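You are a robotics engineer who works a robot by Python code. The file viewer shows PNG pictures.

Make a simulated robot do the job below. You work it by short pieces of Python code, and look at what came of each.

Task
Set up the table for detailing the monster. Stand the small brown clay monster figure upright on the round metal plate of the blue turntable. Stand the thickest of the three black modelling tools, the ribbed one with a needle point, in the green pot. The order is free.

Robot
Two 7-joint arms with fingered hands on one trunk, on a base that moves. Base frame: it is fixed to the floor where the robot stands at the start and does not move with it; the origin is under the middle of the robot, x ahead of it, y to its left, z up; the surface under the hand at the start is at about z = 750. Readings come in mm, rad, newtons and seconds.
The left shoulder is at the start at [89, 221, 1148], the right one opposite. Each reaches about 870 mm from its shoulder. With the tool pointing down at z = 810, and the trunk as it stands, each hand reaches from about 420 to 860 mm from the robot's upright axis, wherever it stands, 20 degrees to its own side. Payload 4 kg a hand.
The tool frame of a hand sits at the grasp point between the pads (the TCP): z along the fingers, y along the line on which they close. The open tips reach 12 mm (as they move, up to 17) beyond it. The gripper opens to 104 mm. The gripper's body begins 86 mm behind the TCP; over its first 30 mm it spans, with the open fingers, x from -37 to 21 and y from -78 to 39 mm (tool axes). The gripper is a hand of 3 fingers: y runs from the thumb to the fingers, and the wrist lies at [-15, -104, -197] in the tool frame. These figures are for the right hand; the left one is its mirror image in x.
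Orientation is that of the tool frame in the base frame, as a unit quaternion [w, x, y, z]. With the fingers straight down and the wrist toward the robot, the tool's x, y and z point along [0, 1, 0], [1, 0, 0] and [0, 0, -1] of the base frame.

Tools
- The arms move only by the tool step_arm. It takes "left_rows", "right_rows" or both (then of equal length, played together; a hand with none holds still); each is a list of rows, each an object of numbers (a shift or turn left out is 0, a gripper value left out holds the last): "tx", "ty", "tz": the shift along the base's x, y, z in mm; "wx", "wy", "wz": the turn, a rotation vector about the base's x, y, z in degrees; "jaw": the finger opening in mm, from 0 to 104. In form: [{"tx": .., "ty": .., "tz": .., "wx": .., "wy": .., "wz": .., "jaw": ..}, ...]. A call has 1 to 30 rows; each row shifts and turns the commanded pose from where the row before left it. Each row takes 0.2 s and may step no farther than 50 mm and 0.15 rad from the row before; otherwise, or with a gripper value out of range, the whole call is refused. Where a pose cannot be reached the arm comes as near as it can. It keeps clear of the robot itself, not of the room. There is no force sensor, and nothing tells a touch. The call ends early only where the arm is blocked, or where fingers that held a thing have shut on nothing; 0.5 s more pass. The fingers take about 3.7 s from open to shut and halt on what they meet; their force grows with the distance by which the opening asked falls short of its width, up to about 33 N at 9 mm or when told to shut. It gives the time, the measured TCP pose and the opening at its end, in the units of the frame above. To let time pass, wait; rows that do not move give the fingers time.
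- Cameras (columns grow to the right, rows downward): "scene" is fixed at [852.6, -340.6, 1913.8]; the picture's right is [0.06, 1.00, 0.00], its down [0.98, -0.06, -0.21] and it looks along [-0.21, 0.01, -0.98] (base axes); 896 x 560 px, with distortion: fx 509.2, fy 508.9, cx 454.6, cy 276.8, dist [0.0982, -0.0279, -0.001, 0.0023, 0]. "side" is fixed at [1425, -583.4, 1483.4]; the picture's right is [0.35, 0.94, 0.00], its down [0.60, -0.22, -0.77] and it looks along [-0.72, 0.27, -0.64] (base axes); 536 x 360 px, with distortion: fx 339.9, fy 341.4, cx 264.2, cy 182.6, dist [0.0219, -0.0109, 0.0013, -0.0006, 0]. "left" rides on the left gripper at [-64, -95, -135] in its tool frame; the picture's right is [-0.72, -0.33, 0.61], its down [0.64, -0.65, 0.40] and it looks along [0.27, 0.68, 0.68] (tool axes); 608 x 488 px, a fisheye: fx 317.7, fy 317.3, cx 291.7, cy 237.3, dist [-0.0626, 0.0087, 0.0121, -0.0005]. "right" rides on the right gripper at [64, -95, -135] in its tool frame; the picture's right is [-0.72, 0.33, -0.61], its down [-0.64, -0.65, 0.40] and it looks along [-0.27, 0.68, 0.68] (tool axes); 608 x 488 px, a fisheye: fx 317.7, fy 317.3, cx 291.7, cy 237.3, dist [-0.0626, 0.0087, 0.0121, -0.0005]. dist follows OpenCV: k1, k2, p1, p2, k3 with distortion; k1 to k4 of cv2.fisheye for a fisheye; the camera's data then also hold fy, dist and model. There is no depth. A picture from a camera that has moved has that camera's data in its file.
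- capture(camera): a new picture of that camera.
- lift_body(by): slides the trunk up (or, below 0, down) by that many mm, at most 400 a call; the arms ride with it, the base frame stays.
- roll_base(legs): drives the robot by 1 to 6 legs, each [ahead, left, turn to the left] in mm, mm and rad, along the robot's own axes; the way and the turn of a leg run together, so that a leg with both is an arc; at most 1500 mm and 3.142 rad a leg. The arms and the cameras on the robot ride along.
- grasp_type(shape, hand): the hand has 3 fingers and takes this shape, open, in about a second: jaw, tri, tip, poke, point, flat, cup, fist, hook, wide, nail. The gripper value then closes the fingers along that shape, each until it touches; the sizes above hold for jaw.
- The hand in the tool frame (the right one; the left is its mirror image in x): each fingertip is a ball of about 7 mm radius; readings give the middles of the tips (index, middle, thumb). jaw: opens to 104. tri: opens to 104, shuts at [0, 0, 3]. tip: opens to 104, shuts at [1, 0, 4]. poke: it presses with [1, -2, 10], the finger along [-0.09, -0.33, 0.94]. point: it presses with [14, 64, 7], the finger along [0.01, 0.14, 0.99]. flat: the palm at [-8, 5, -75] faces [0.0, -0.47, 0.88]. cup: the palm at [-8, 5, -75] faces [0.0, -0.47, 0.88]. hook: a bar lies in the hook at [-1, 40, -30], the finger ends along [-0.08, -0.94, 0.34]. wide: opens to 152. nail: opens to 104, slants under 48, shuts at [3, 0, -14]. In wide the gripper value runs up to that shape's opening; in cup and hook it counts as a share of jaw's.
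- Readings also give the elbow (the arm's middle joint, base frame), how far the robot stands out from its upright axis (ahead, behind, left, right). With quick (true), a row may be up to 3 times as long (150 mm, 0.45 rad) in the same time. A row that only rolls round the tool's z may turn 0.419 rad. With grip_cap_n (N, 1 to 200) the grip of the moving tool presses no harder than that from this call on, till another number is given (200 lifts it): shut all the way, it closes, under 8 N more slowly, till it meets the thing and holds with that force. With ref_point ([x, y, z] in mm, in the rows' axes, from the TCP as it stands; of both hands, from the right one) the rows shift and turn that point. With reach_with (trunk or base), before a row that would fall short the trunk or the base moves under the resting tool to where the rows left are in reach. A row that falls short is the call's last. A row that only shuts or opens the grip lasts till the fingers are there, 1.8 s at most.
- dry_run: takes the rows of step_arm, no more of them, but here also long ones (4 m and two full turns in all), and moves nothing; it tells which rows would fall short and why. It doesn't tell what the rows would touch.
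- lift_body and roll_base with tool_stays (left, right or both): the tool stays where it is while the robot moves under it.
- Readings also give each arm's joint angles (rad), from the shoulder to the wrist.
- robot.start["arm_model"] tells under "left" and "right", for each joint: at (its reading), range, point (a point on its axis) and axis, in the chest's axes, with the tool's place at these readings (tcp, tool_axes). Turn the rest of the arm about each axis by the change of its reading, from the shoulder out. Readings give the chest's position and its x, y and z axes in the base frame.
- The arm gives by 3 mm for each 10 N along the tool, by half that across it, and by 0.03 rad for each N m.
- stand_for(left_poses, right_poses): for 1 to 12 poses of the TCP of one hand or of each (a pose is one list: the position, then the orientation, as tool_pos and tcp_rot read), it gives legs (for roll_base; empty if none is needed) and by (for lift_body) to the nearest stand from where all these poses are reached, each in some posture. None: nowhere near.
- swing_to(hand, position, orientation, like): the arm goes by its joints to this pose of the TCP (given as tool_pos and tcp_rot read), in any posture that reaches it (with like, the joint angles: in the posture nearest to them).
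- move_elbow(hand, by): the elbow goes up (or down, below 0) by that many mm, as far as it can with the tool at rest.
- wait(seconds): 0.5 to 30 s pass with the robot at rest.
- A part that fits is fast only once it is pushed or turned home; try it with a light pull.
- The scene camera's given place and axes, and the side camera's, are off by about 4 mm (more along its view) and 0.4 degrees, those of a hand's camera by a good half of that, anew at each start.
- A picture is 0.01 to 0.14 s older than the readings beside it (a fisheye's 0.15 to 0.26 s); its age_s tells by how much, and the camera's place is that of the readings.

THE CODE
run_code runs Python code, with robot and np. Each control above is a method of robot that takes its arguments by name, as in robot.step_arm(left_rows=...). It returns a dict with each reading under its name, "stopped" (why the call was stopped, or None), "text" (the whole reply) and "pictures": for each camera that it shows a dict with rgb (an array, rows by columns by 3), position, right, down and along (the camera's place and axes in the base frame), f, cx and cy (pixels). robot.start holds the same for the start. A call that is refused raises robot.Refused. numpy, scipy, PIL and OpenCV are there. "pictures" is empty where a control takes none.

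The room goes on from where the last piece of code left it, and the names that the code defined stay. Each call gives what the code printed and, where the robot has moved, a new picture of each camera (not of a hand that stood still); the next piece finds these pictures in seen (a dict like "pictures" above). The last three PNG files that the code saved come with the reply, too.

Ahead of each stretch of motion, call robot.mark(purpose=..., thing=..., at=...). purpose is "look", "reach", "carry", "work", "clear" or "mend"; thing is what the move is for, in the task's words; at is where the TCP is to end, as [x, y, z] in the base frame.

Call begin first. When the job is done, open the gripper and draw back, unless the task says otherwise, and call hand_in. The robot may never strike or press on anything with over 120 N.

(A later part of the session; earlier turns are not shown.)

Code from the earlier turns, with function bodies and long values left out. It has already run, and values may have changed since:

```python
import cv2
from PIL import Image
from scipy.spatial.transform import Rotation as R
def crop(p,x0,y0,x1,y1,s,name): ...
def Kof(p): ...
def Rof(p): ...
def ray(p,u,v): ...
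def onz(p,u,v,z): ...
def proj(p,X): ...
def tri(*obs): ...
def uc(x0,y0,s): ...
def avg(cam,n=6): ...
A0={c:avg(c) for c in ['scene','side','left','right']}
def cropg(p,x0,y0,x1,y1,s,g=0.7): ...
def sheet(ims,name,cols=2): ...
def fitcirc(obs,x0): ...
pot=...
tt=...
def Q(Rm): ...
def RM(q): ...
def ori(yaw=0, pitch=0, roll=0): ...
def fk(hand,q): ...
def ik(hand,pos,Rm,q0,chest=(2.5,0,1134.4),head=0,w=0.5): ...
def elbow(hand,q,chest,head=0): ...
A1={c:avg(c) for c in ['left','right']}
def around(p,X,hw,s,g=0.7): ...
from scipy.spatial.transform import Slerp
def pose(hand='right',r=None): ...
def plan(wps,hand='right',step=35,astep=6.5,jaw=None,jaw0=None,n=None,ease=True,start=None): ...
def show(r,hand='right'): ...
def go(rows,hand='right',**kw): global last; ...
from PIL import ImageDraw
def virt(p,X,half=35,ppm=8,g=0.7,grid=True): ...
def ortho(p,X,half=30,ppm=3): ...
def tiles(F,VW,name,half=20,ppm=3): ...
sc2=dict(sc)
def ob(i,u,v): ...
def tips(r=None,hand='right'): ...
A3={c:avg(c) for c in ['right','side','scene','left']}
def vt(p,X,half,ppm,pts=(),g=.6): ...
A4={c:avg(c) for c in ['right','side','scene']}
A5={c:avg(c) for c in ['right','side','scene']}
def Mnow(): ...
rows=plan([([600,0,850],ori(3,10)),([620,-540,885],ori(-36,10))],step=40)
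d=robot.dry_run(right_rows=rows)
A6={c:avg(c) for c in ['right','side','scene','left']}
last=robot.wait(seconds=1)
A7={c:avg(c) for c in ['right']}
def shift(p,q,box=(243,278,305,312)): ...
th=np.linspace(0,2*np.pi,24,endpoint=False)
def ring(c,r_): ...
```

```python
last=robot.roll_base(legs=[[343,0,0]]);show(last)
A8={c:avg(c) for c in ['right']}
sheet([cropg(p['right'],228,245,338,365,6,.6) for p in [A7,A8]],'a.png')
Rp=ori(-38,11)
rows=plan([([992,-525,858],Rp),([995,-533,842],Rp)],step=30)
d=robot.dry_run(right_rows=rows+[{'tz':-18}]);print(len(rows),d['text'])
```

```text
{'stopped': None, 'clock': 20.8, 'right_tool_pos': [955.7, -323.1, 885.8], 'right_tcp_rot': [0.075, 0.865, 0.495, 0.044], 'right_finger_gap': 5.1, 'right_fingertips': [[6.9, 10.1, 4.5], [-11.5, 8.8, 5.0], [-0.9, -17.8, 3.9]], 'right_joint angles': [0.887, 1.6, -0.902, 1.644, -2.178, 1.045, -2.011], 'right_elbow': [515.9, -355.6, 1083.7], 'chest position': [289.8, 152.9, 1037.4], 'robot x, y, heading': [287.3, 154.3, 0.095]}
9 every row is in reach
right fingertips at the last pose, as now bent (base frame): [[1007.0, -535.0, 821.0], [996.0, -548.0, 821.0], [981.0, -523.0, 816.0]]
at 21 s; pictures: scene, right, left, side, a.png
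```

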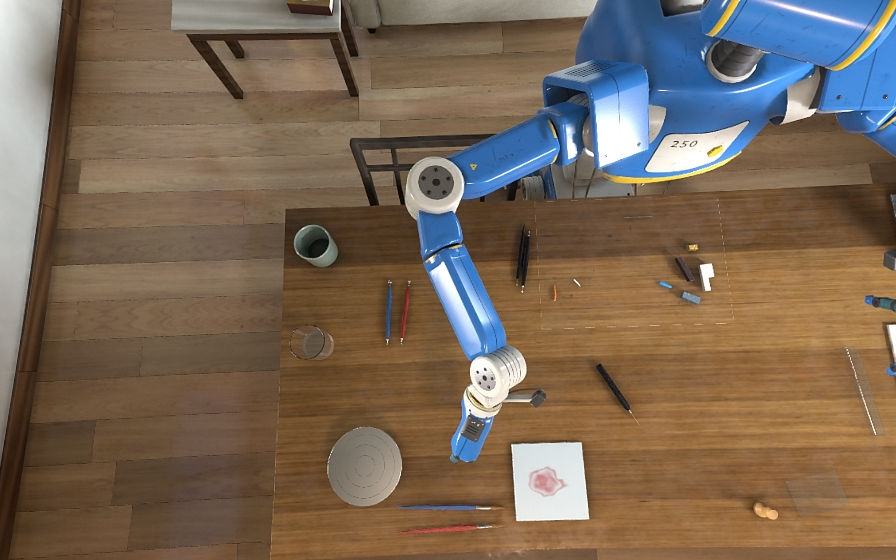

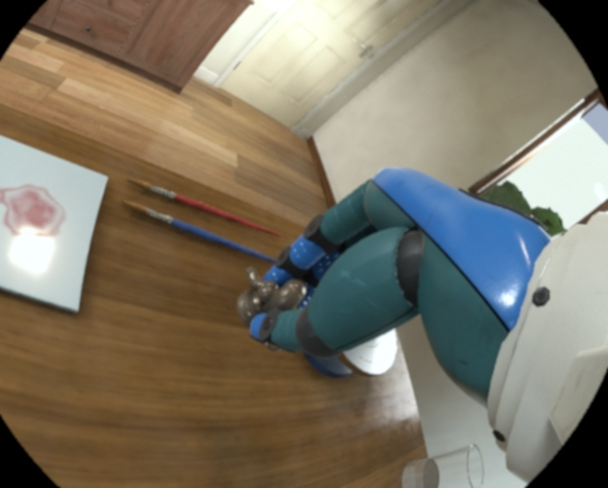

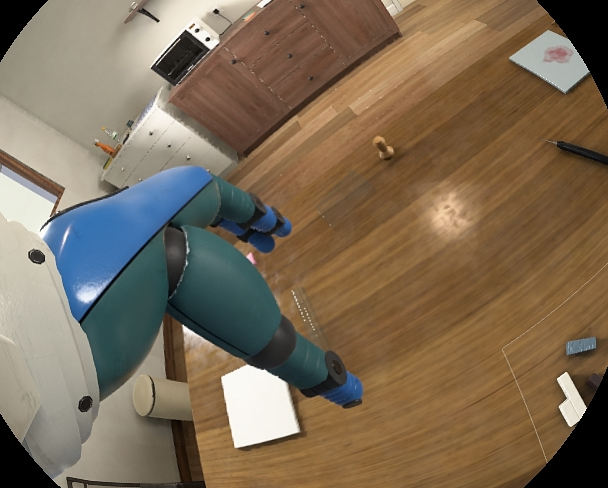

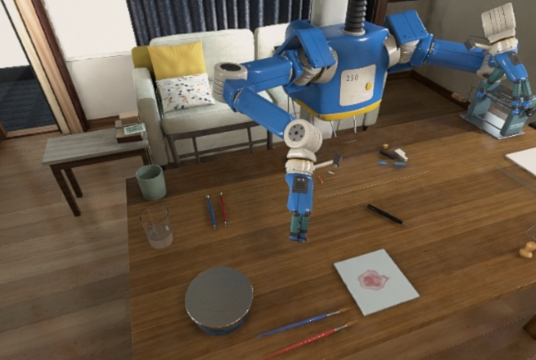

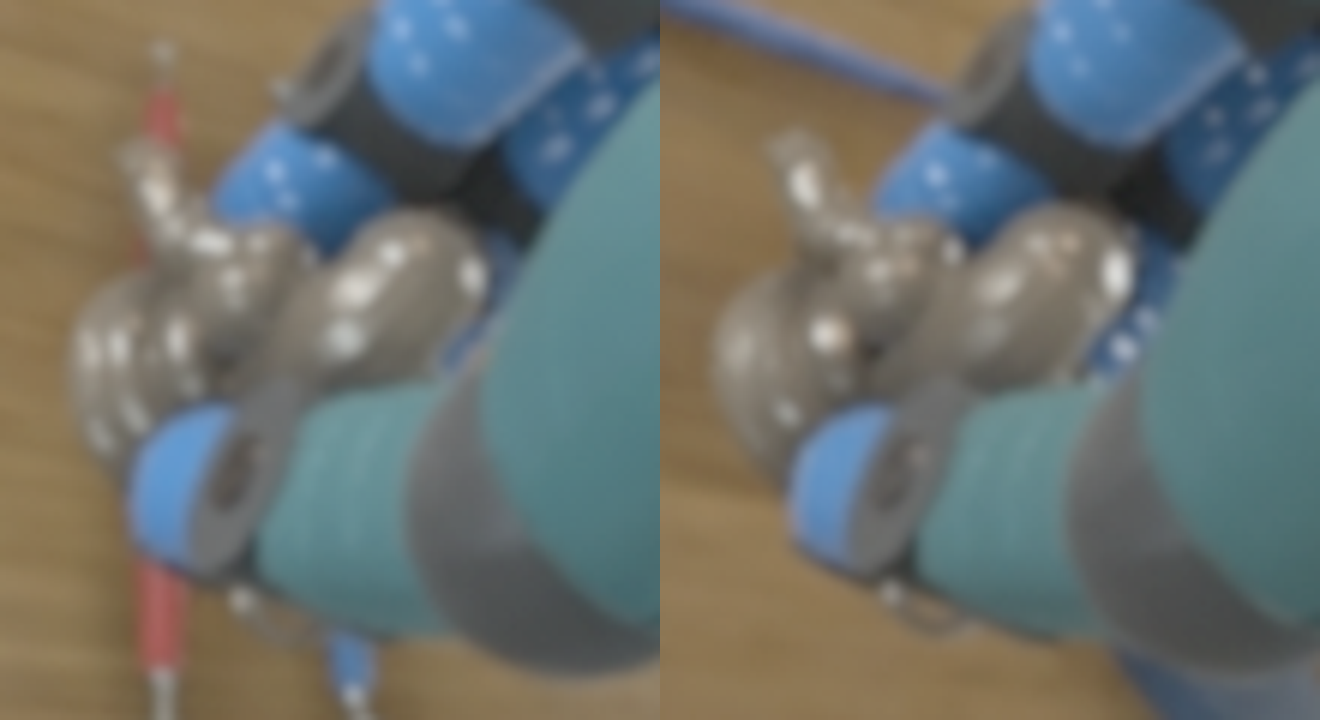

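```python
go(rows)
A9={c:avg(c) for c in ['right','side','scene']}
sheet([cropg(p['right'],228,245,338,365,6,.6) for p in [A3,A9]],'a.png')
sheet([vt(A3['right'],[598,85,770],50,6)]+[vt(p,Mnow(),50,6,np.r_[tips(),[tt[0][:3]]]) for p in list(A9.values())],'b.png')
vt(A9['right'],[993,-531,806],100,4,ring(tt[0],75.5)).save('c.png')
```

```text
{'stopped': None, 'clock': 23.0, 'right_tool_pos': [994.9, -534.1, 842.0], 'right_tcp_rot': [0.089, 0.894, 0.437, 0.042], 'right_finger_gap': 5.1, 'right_fingertips': [[6.9, 10.1, 4.5], [-11.5, 8.8, 5.0], [-0.9, -17.8, 3.9]], 'right_joint angles': [0.946, 1.321, -0.908, 0.686, -1.93, 0.738, -2.669], 'right_elbow': [584.6, -319.4, 1032.3], 'chest position': [289.3, 152.4, 1037.4], 'robot x, y, heading': [287.2, 154.3, 0.095]}
at 23 s; pictures: scene, right, side, a.png, b.png, c.png
```

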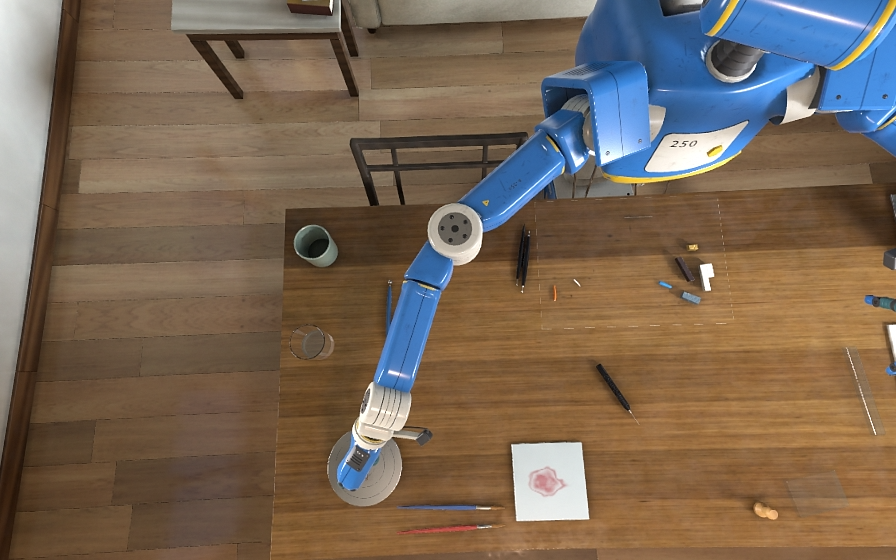

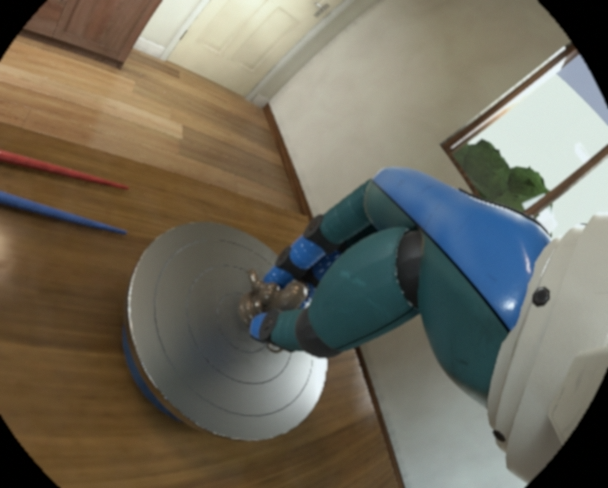

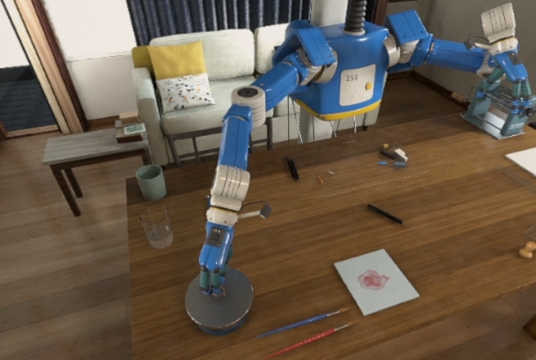

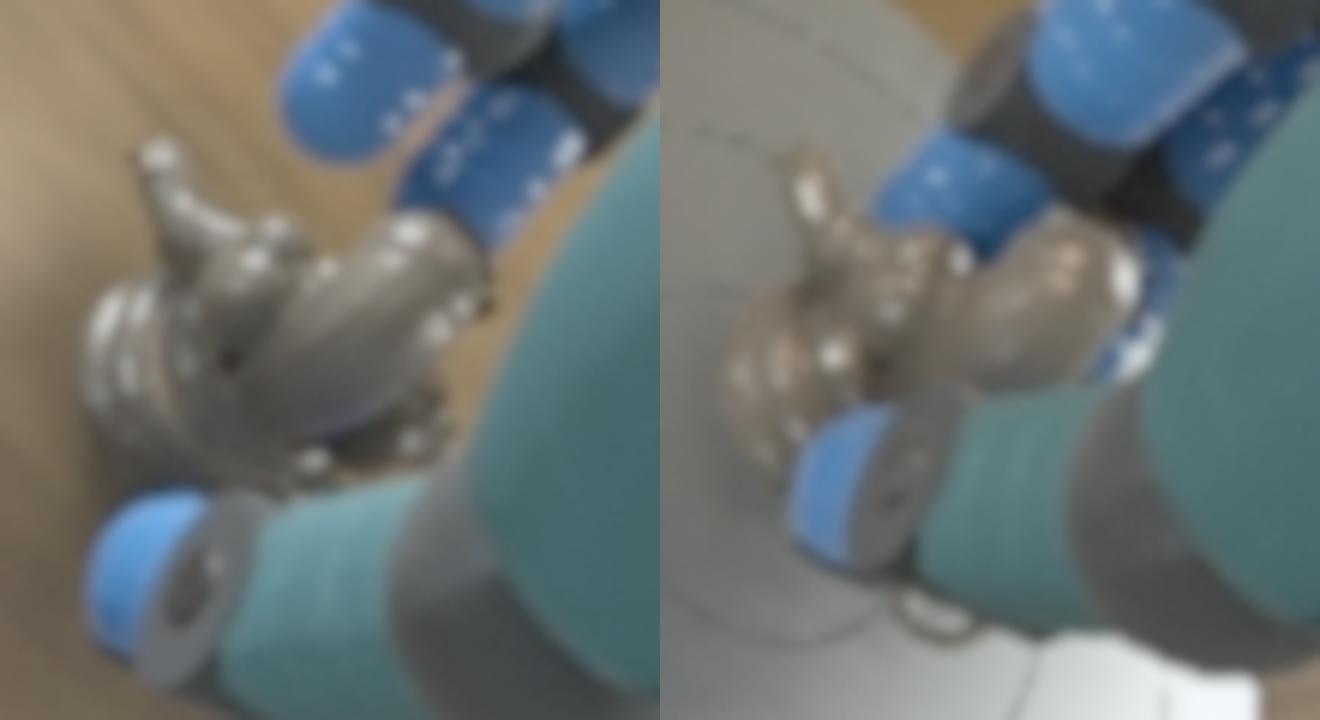

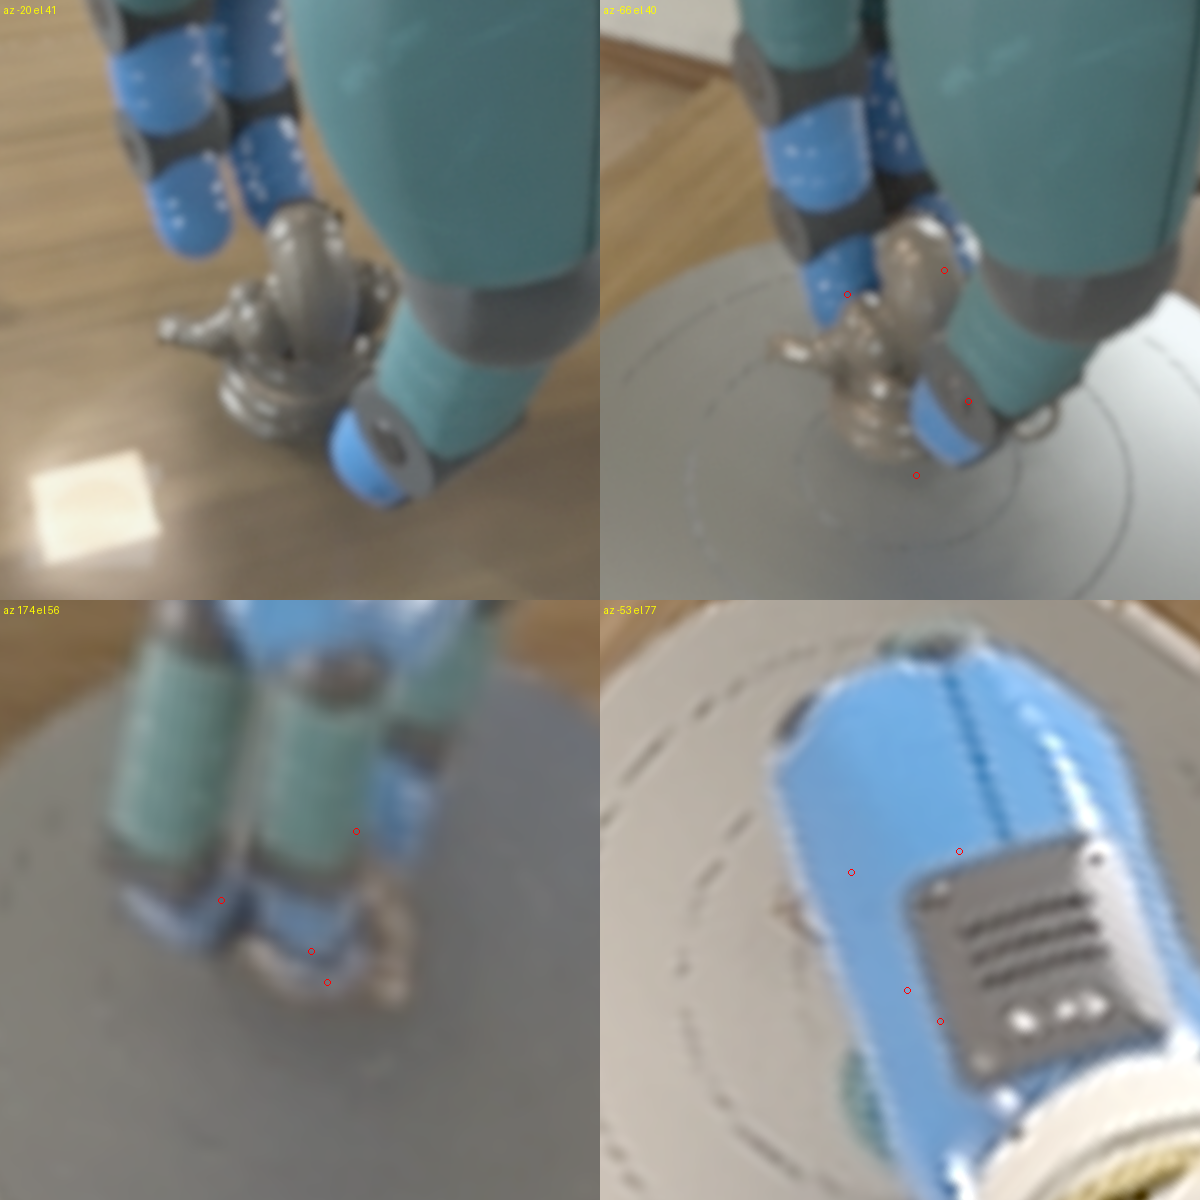

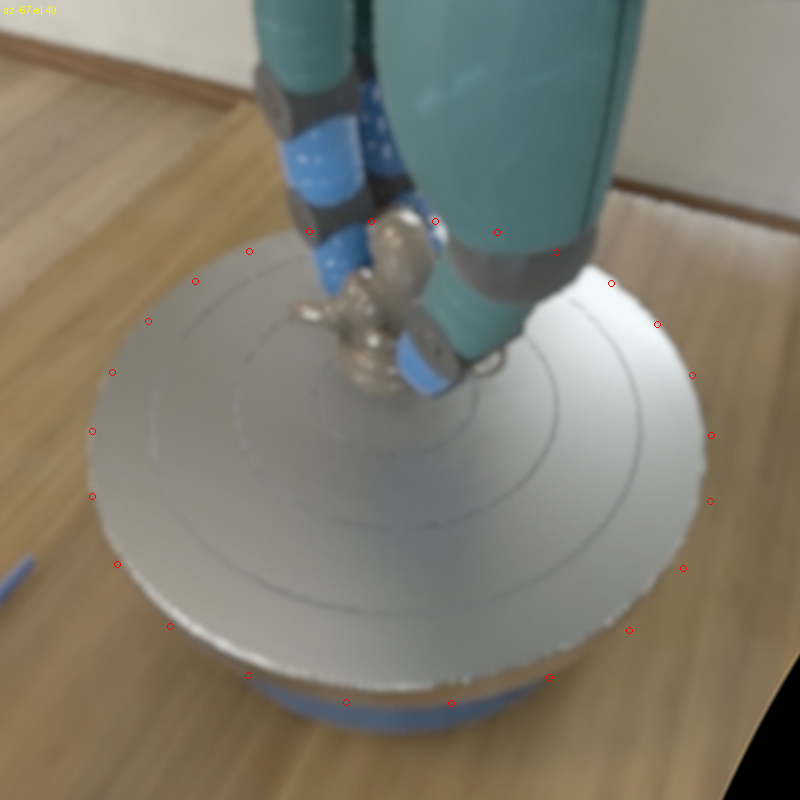

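```python
go([{'tz':-5,'tx':0.5},{'tz':-4.5,'tx':.5},{'tz':-3},{'tz':-2}])
A10={c:avg(c) for c in ['right','side']}
sheet([vt(A3['right'],[598,85,770],50,6),vt(A9['right'],Mnow()+[-1,0,14.5],50,6)]+[vt(p,Mnow(),50,6) for p in list(A10.values())],'b.png')
```

```text
{'stopped': None, 'clock': 24.2, 'right_tool_pos': [995.6, -533.8, 829.3], 'right_tcp_rot': [0.089, 0.895, 0.436, 0.041], 'right_finger_gap': 5.2, 'right_fingertips': [[6.9, 10.1, 4.5], [-11.5, 8.8, 5.0], [-0.9, -17.8, 3.9]], 'right_joint angles': [0.932, 1.302, -0.911, 0.667, -1.93, 0.714, -2.667], 'right_elbow': [584.4, -317.3, 1026.2], 'chest position': [289.8, 153.5, 1037.6], 'robot x, y, heading': [287.2, 154.3, 0.095]}
at 24 s; pictures: scene, right, side, b.png
```

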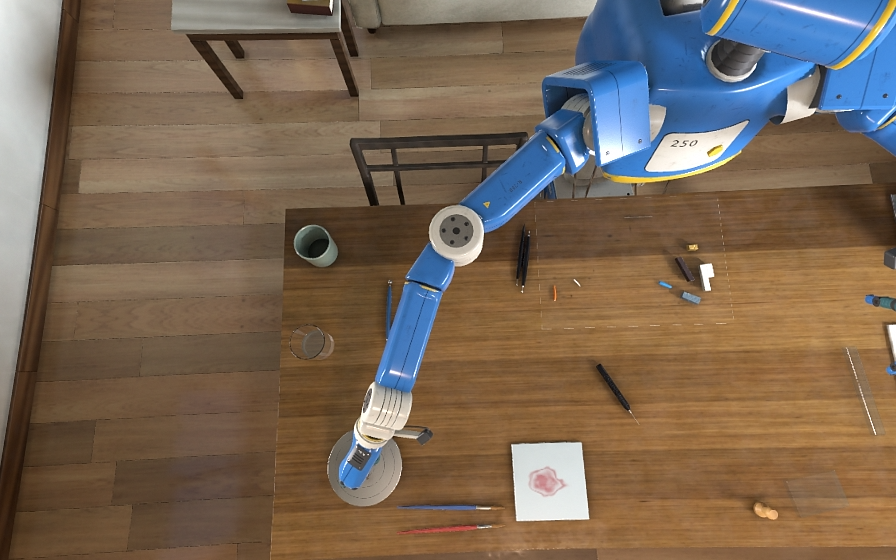

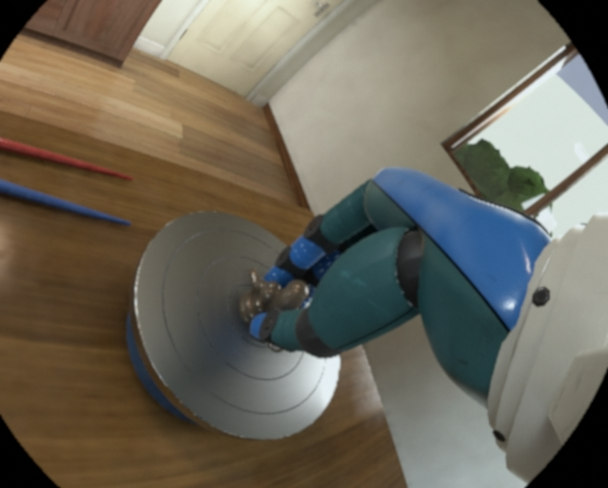

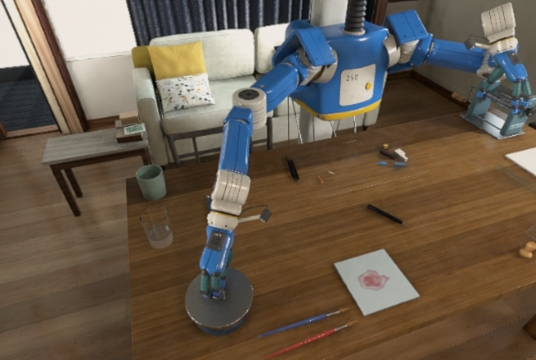

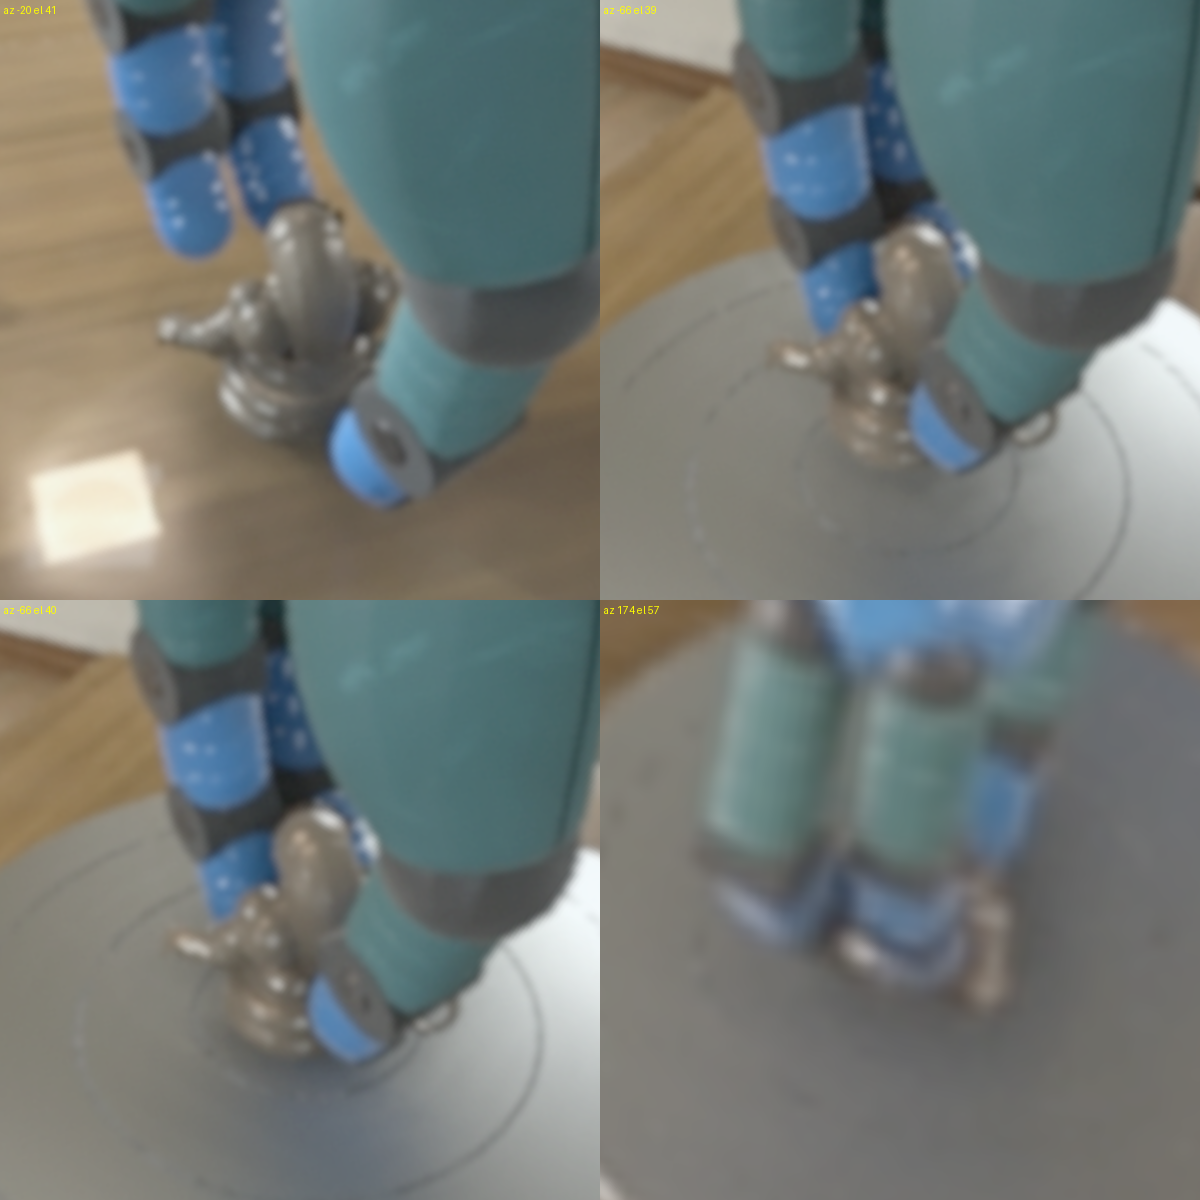

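```python
robot.mark(purpose='clear',thing='small brown clay monster figure',at=[994,-532,875])
go([{'jaw':18},{'jaw':26},{'jaw':44}])
A11={c:avg(c) for c in ['right','side']}
sheet([vt(A3['right'],[598,85,770],50,6)]+[vt(p,Mnow(),50,6) for p in list(A11.values())],'b.png',3)
print(tips())
```

```text
{'stopped': None, 'clock': 26.0, 'right_tool_pos': [995.8, -534.4, 826.8], 'right_tcp_rot': [0.088, 0.895, 0.436, 0.041], 'right_finger_gap': 43.1, 'right_fingertips': [[6.2, 29.4, 3.7], [-10.7, 28.7, 3.5], [1.0, -29.6, 3.1]], 'right_joint angles': [0.93, 1.302, -0.913, 0.667, -1.93, 0.712, -2.665], 'right_elbow': [584.4, -317.3, 1026.2], 'chest position': [290.2, 153.0, 1037.5], 'robot x, y, heading': [287.2, 154.3, 0.095]}
[[1022.9  -547.74  828.83]
 [1011.91 -560.6   828.95]
 [ 974.01 -516.1   818.04]]
at 26 s; pictures: scene, right, side, b.png
```

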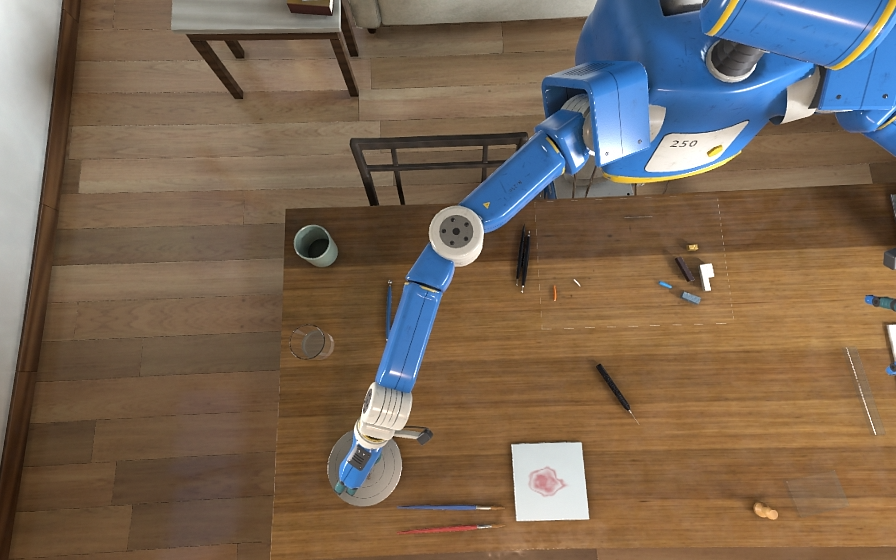

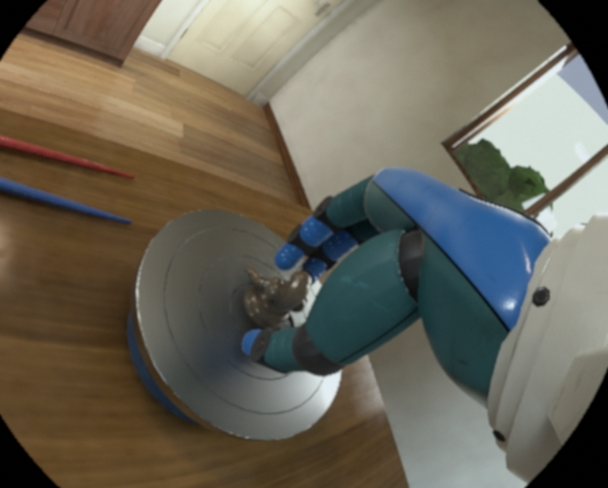

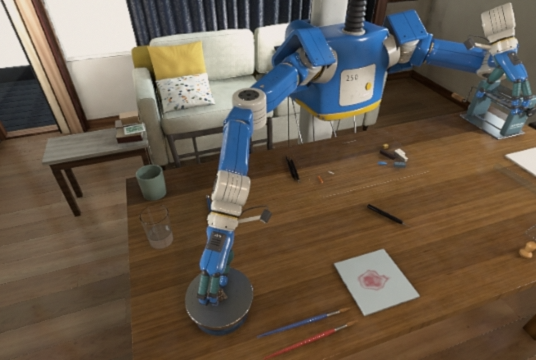

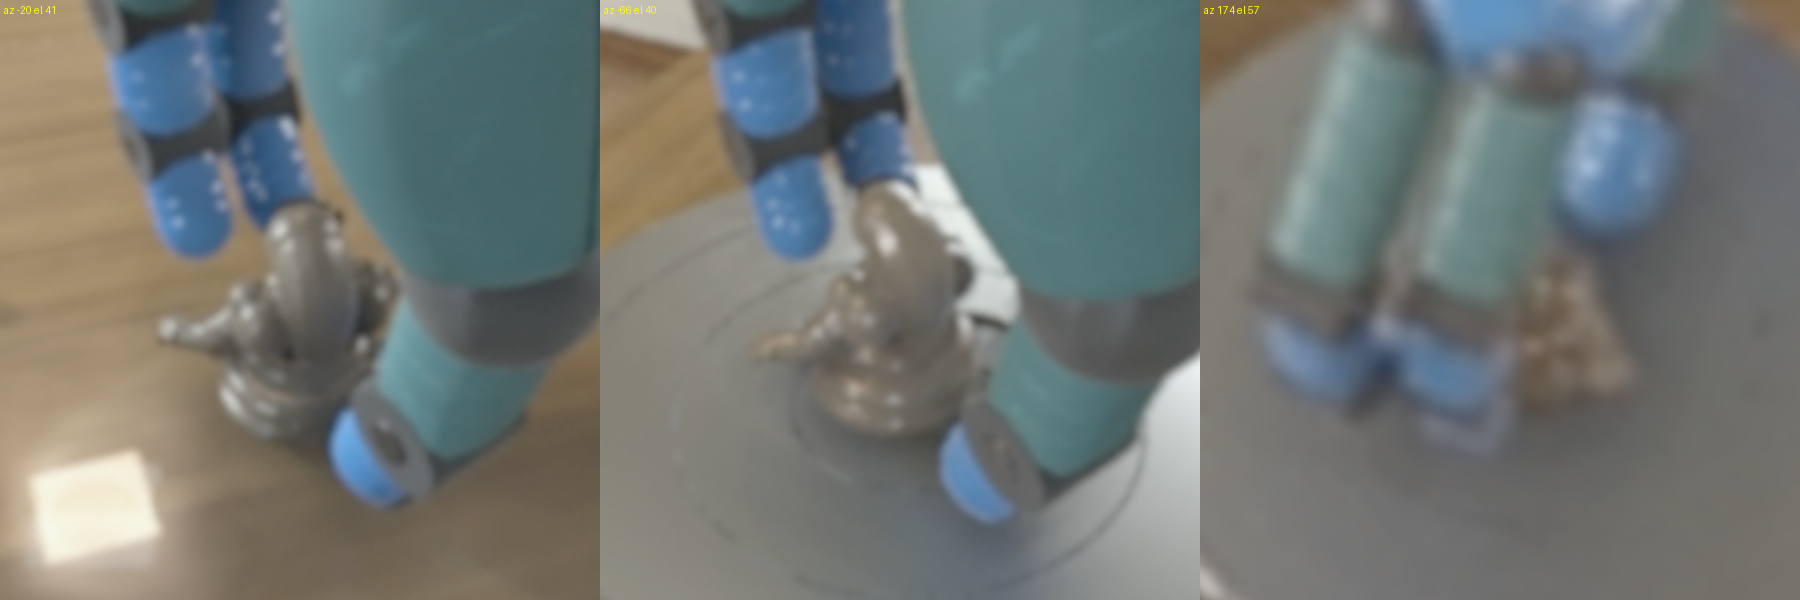

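```python
def totool(p,Pp,Rm):
    q=dict(p);q['position']=Rm.T@(p['position']-Pp)
    for k_ in ['right','down','along']:q[k_]=Rm.T@p[k_]
    return q
ct=totool(A11['right'],*pose())
def onx(u,v,x): o,d=ray(ct,u,v);return o+d*(x-o[0])/d[0]
print('tip',proj(ct,[[6.9,10.1,4.5],[-11.5,8.8,5]]),'DIP',onx(292,268,11),'PIP',onx(318,238,13),'thIP',onx(268,325,2),'thMCP',onx(315,332,2))
# pen
ims=[]
for p in [sc2,A0['left'],A1['left'],A6['left'],avg('left'),A1['right']]:
    im=Image.fromarray((255*(ortho(p,[885,14,756],80,3.5)/255.)**.6).astype(np.uint8));dr=ImageDraw.Draw(im)
    for X in [(823.5,-20.5),(922,33.5),(900.7,21.8)]:
        u,v=(X[1]-14)*3.5+280,(X[0]-885)*3.5+280;dr.ellipse([u-2,v-2,u+2,v+2],outline=(255,0,0))
    ims.append(im)
sheet(ims,'a.png',3)
im=vt(sc2,[523,-631,790],70,6,np.r_[ring([523,-631,835],36),ring([523,-631,755],33.5)]);im.save('b.png')
ch=np.array(last['chest position']);hd=0.095
def sim(wps,q,start=None,n=12):
    p0,R0_=start or pose()
    for P,Rm in wps:
        sl=Slerp([0,1],R.from_matrix([R0_,Rm]));em=0
        for t in np.linspace(0,1,n+1)[1:]:
            q,e=ik('right',p0+(np.array(P)-p0)*t,sl(t).as_matrix(),q,ch,hd);em=max(em,e)
        print(np.array(P),q,round(em,1),elbow('right',q,ch,hd));p0,R0_=np.array(P,float),Rm
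    return q
def potori(ud,a_):
    u=np.array([np.cos(np.radians(ud)),np.sin(np.radians(ud)),0]);a_=np.radians(a_);Z=np.array([0,0,1.])
    z=np.cos(a_)*u-np.sin(a_)*Z;x=np.sin(a_)*u+np.cos(a_)*Z;return np.array([x,np.cross(z,x),z]).T
Rpen=ori(-61.3,0)
qg=sim([([994,-532,880],Rp),([901,22,800],Rpen),([901,22,762],Rpen),([901,22,800],Rpen)],np.array(last['right_joint angles']))
for ud in [20,0,-20,-40,-60,-90]:
    print(ud);sim([([540,-631,940],potori(ud,25)),([535,-631,845],potori(ud,25))],qg,(np.array([901,22,800.]),Rpen))
```

```text
tip [[275.14 282.54]
 [296.53 302.53]] DIP [ 11.     8.17 -17.3 ] PIP [ 13.    19.13 -35.29] thIP [  2.   -18.47  -0.33] thMCP [  2.   -32.82 -43.47]
[ 994 -532  880] [ 1.    1.34 -0.9   0.69 -1.92  0.8  -2.7 ] 0.0 [ 583.97 -319.85 1048.15]
[901  22 800] [ 1.19  0.78 -1.12  1.67 -2.27  1.98 -1.  ] 0.0 [ 689.95 -179.12  996.44]
[901  22 762] [ 1.15  0.76 -1.16  1.65 -2.32  1.92 -0.98] 0.0 [ 686.97 -176.89  978.66]
[901  22 800] [ 1.19  0.78 -1.12  1.67 -2.27  1.98 -1.  ] 0.0 [ 689.95 -179.12  996.44]
20
[ 540 -631  940] [ 0.16  2.19 -1.97  1.36 -1.54 -1.27 -0.95] 31.5 [ 384.6  -342.25 1199.  ]
[ 535 -631  845] [ 0.16  1.95 -2.04  1.28 -1.39 -1.33 -1.08] 0.0 [ 397.23 -370.77 1132.12]
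0
[ 540 -631  940] [ 0.58  2.44 -2.03  1.7  -1.4  -0.75 -1.24] 68.5 [ 318.11 -305.05 1239.54]
[ 535 -631  845] [ 0.65  2.19 -2.26  1.62 -1.21 -0.96 -1.38] 0.0 [ 355.7  -348.88 1182.35]
-20
[ 540 -631  940] [ 1.04  2.54 -1.9   1.81 -2.83  0.4   0.13] 64.9 [ 262.66 -306.35 1204.96]
[ 535 -631  845] [ 1.41  2.54 -2.21  1.74 -2.83  0.41 -0.07] 76.9 [ 243.59 -324.14 1144.57]
-40
[ 540 -631  940] [ 0.82  2.54 -1.78  2.05 -2.83  0.85  0.46] 12.2 [ 283.29 -295.92 1234.22]
[ 535 -631  845] [-1.11  2.54 -0.67  1.95 -2.83  0.93  1.63] 32.6 [ 555.25 -278.58 1184.86]
-60
[ 540 -631  940] [ 0.57  2.4  -1.51  2.03 -2.48  1.17  0.52] 0.0 [ 340.13 -310.94 1238.94]
[ 535 -631  845] [ 0.52  2.17 -1.63  1.97 -2.61  1.22  0.76] 0.0 [ 380.6  -347.73 1188.58]
-90
[ 540 -631  940] [ 0.72  2.13 -1.4   1.73 -2.12  1.71  0.45] 21.5 [ 387.9  -352.55 1179.12]
[ 535 -631  845] [ 0.64  1.96 -1.5   1.66 -2.13  1.62  0.63] 0.0 [ 422.09 -366.96 1137.74]
at 26 s; pictures: a.png, b.png
```

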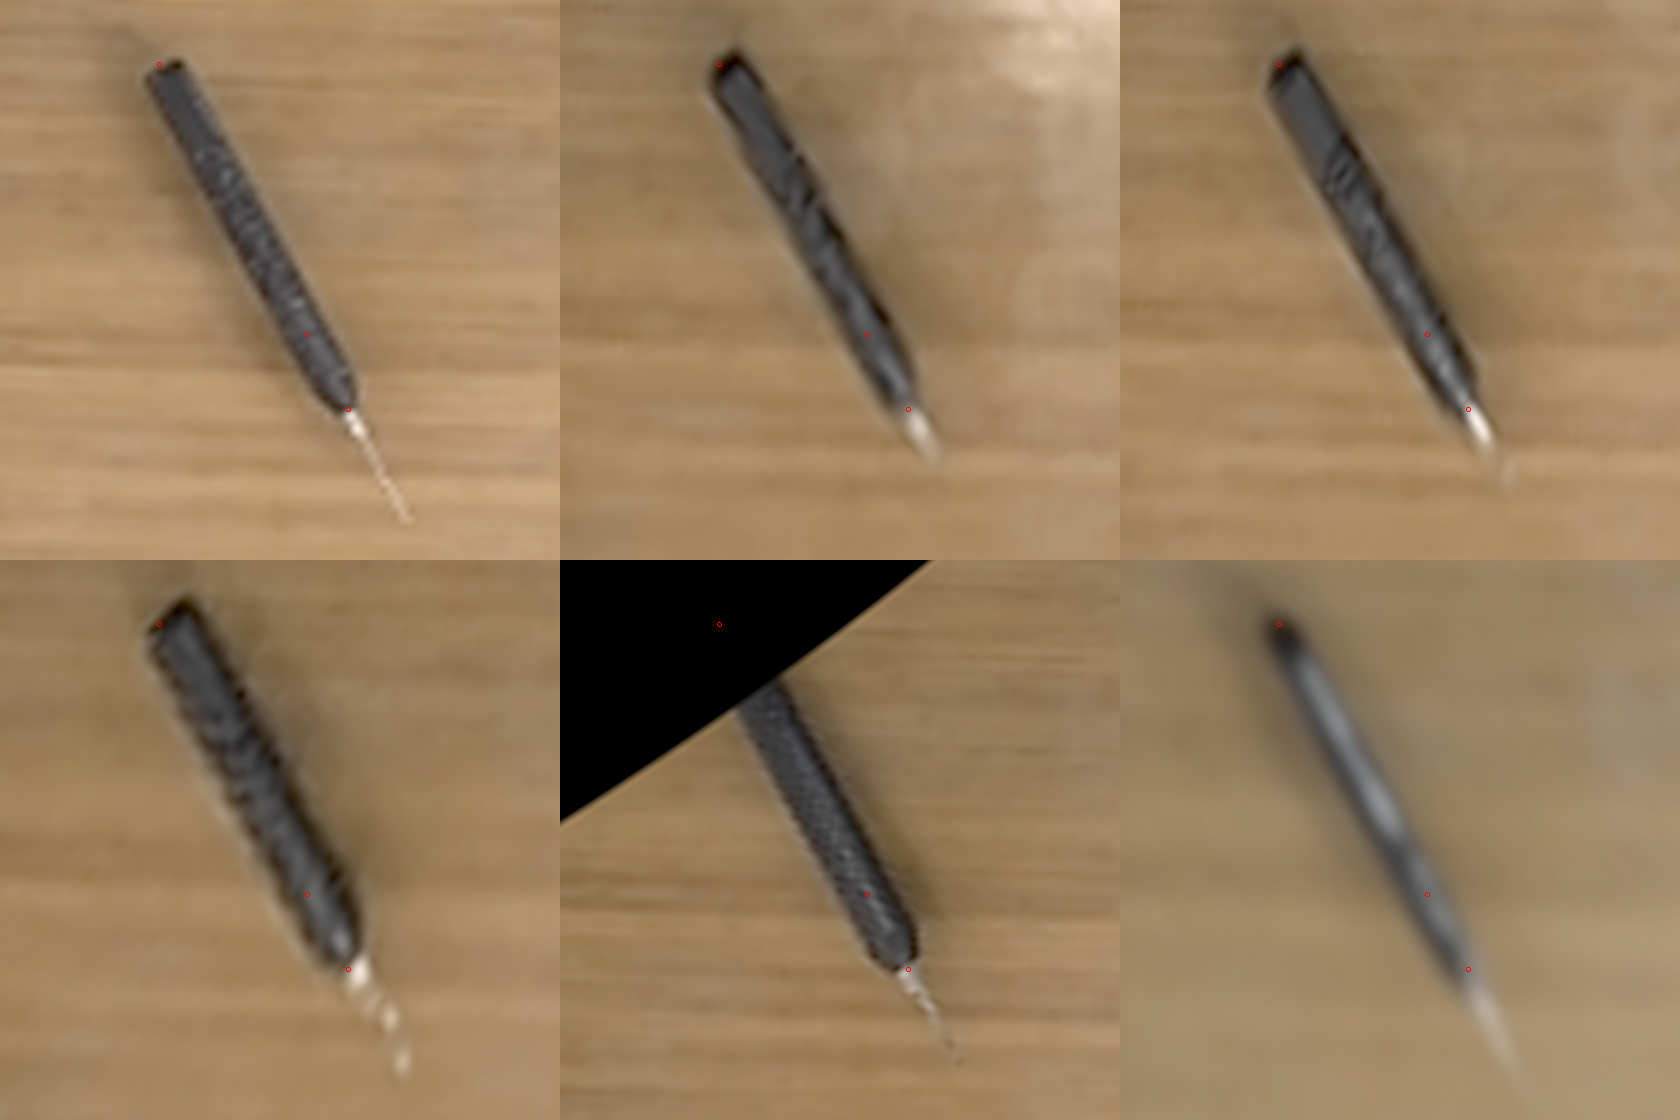

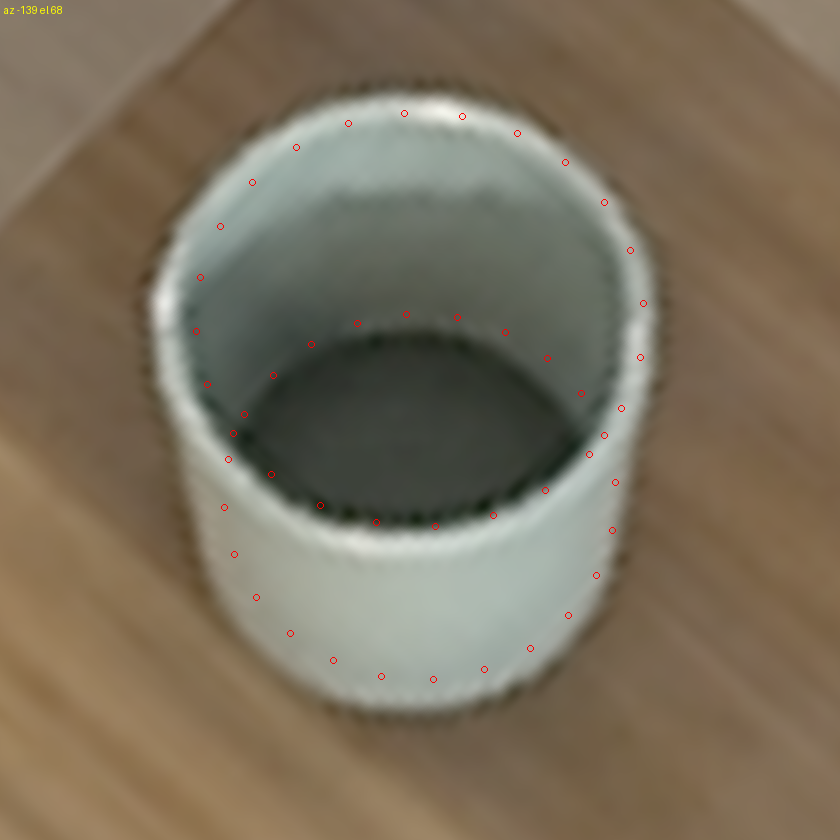

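```python
def longrows(wps,start=None):
    p,Rm=start or pose();rows=[]
    for P,R2 in wps:
        w=np.degrees(R.from_matrix(R2@Rm.T).as_rotvec());rows.append(dict(zip(['tx','ty','tz','wx','wy','wz'],map(float,np.r_[np.array(P)-p,w]))));p,Rm=np.array(P,float),R2
    return rows
Rpen=ori(-61.7,0)
W0=[([994,-532,880],Rp),([903,23,795],Rpen),([903,23,762],Rpen),([903,23,795],Rpen)]
print(robot.dry_run(right_rows=longrows(W0))['text'])
for ud in [20,0,-20,-40,-50,-60,-70,-80]:
    print(ud,robot.dry_run(right_rows=longrows(W0+[([528,-640,940],potori(ud,25)),([528,-640,845],potori(ud,25))]))['text'])
```

```text
every row is in reach
right fingertips at the last pose, as now bent (base frame): [[922.0, 1.0, 792.0], [907.0, -7.0, 792.0], [889.0, 50.0, 793.0]]
20 right hand would fall short: row 5, 6 (row 5: joint 2, 5 at its end (1 is at the shoulder); short by 329.0 mm and 0.489 rad; another posture of the arm reaches the last pose; with reach_with the robot looks for a place from which the rows are in reach)
right fingertips at the last pose, as now bent (base frame): [[544.0, -664.0, 849.0], [537.0, -667.0, 834.0], [520.0, -610.0, 844.0]]
0 right hand would fall short: row 5, 6 (row 5: joint 2, 4 at its end (1 is at the shoulder); short by 424.0 mm and 0.681 rad; another posture of the arm reaches the last pose; with reach_with the robot looks for a place from which the rows are in reach)
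right fingertips at the last pose, as now bent (base frame): [[534.0, -668.0, 849.0], [527.0, -668.0, 834.0], [531.0, -609.0, 844.0]]
-20 right hand would fall short: row 5, 6 (row 5: joint 2, 4 at its end (1 is at the shoulder); short by 411.0 mm and 0.75 rad; another posture of the arm reaches the last pose; with reach_with the robot looks for a place from which the rows are in reach)
right fingertips at the last pose, as now bent (base frame): [[524.0, -668.0, 849.0], [517.0, -666.0, 834.0], [541.0, -612.0, 844.0]]
-40 right hand would fall short: row 5, 6 (row 5: joint 2, 4 at its end (1 is at the shoulder); short by 363.0 mm and 0.75 rad; another posture of the arm reaches the last pose; with reach_with the robot looks for a place from which the rows are in reach)
right fingertips at the last pose, as now bent (base frame): [[514.0, -665.0, 849.0], [508.0, -661.0, 834.0], [549.0, -618.0, 844.0]]
-50 every row is in reach
right fingertips at the last pose, as now bent (base frame): [[510.0, -662.0, 849.0], [505.0, -657.0, 834.0], [553.0, -622.0, 844.0]]
-60 every row is in reach
right fingertips at the last pose, as now bent (base frame): [[506.0, -659.0, 849.0], [502.0, -653.0, 834.0], [555.0, -626.0, 844.0]]
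-70 every row is in reach
right fingertips at the last pose, as now bent (base frame): [[503.0, -655.0, 849.0], [500.0, -648.0, 834.0], [557.0, -631.0, 844.0]]
-80 every row is in reach
right fingertips at the last pose, as now bent (base frame): [[500.0, -650.0, 849.0], [499.0, -643.0, 834.0], [558.0, -637.0, 844.0]]
at 26 s; pictures: scene, side
```

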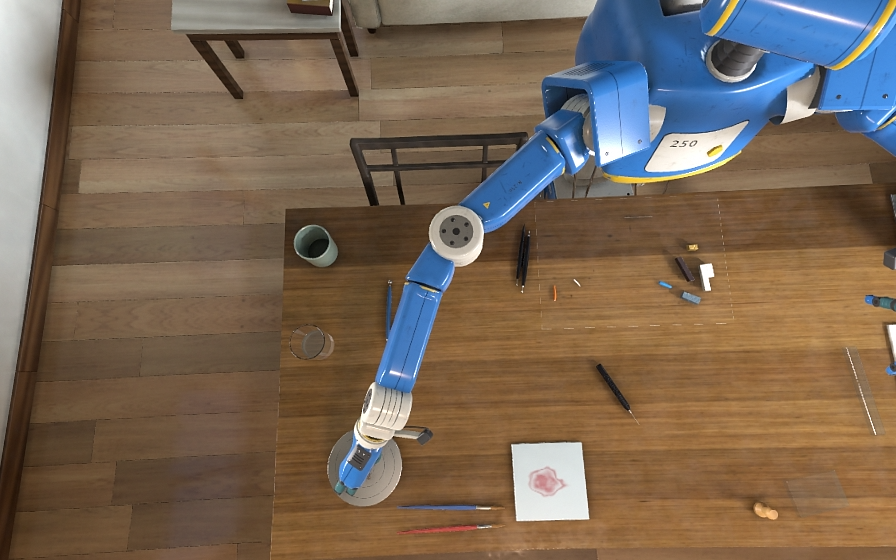

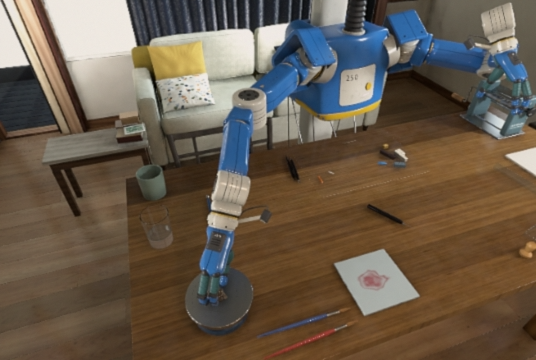

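```python
go(plan([([994,-533,878],None)],step=14))
robot.mark(purpose='reach',thing='thickest black modelling tool, ribbed with a needle point',at=[903,23,762])
rows=plan([([980,-450,882],ori(-41,9)),([903,23,790],Rpen)],step=40,jaw=34)
d=robot.dry_run(right_rows=rows);print(len(rows),d['text'])
if 'every row' in d['text']:
    go(rows)
    B1={c:avg(c) for c in ['right','side','scene','left']}
    sheet([vt(p,[903,23,768],60,5,np.r_[tips(),[[824.5,-19,756],[922,33.5,756],[903,23.3,756]]]) for p in B1.values()],'a.png')
    sheet([vt(B1[c],[994,-532,820],45,6) for c in ['side','scene']],'b.png')
    print(tips())
```

```text
{'stopped': None, 'clock': 27.5, 'right_tool_pos': [994.1, -531.8, 878.9], 'right_tcp_rot': [0.088, 0.895, 0.436, 0.041], 'right_finger_gap': 43.2, 'right_fingertips': [[6.2, 29.4, 3.7], [-10.7, 28.7, 3.5], [1.0, -29.6, 3.1]], 'right_joint angles': [0.997, 1.361, -0.908, 0.719, -1.93, 0.803, -2.676], 'right_elbow': [576.7, -323.4, 1044.4], 'chest position': [290.0, 153.0, 1037.5], 'robot x, y, heading': [287.2, 154.3, 0.095]}
17 every row is in reach
right fingertips at the last pose, as now bent (base frame): [[922.0, 0.0, 786.0], [907.0, -8.0, 786.0], [889.0, 49.0, 787.0]]
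{'stopped': None, 'clock': 32.0, 'right_tool_pos': [902.2, 22.2, 790.8], 'right_tcp_rot': [0.0, 0.97, 0.243, 0.001], 'right_finger_gap': 35.2, 'right_fingertips': [[5.9, 24.3, 4.0], [-10.8, 23.5, 4.1], [0.2, -25.0, 3.1]], 'right_joint angles': [1.408, 0.843, -1.44, 1.679, -2.061, 1.791, -0.857], 'right_elbow': [693.8, -176.9, 1053.5], 'chest position': [289.5, 154.5, 1038.2], 'robot x, y, heading': [287.2, 154.2, 0.095]}
[[918.87   3.55 786.82]
 [903.76  -3.61 786.69]
 [890.6   44.34 787.69]]
at 32 s; pictures: scene, right, side, a.png, b.png
```

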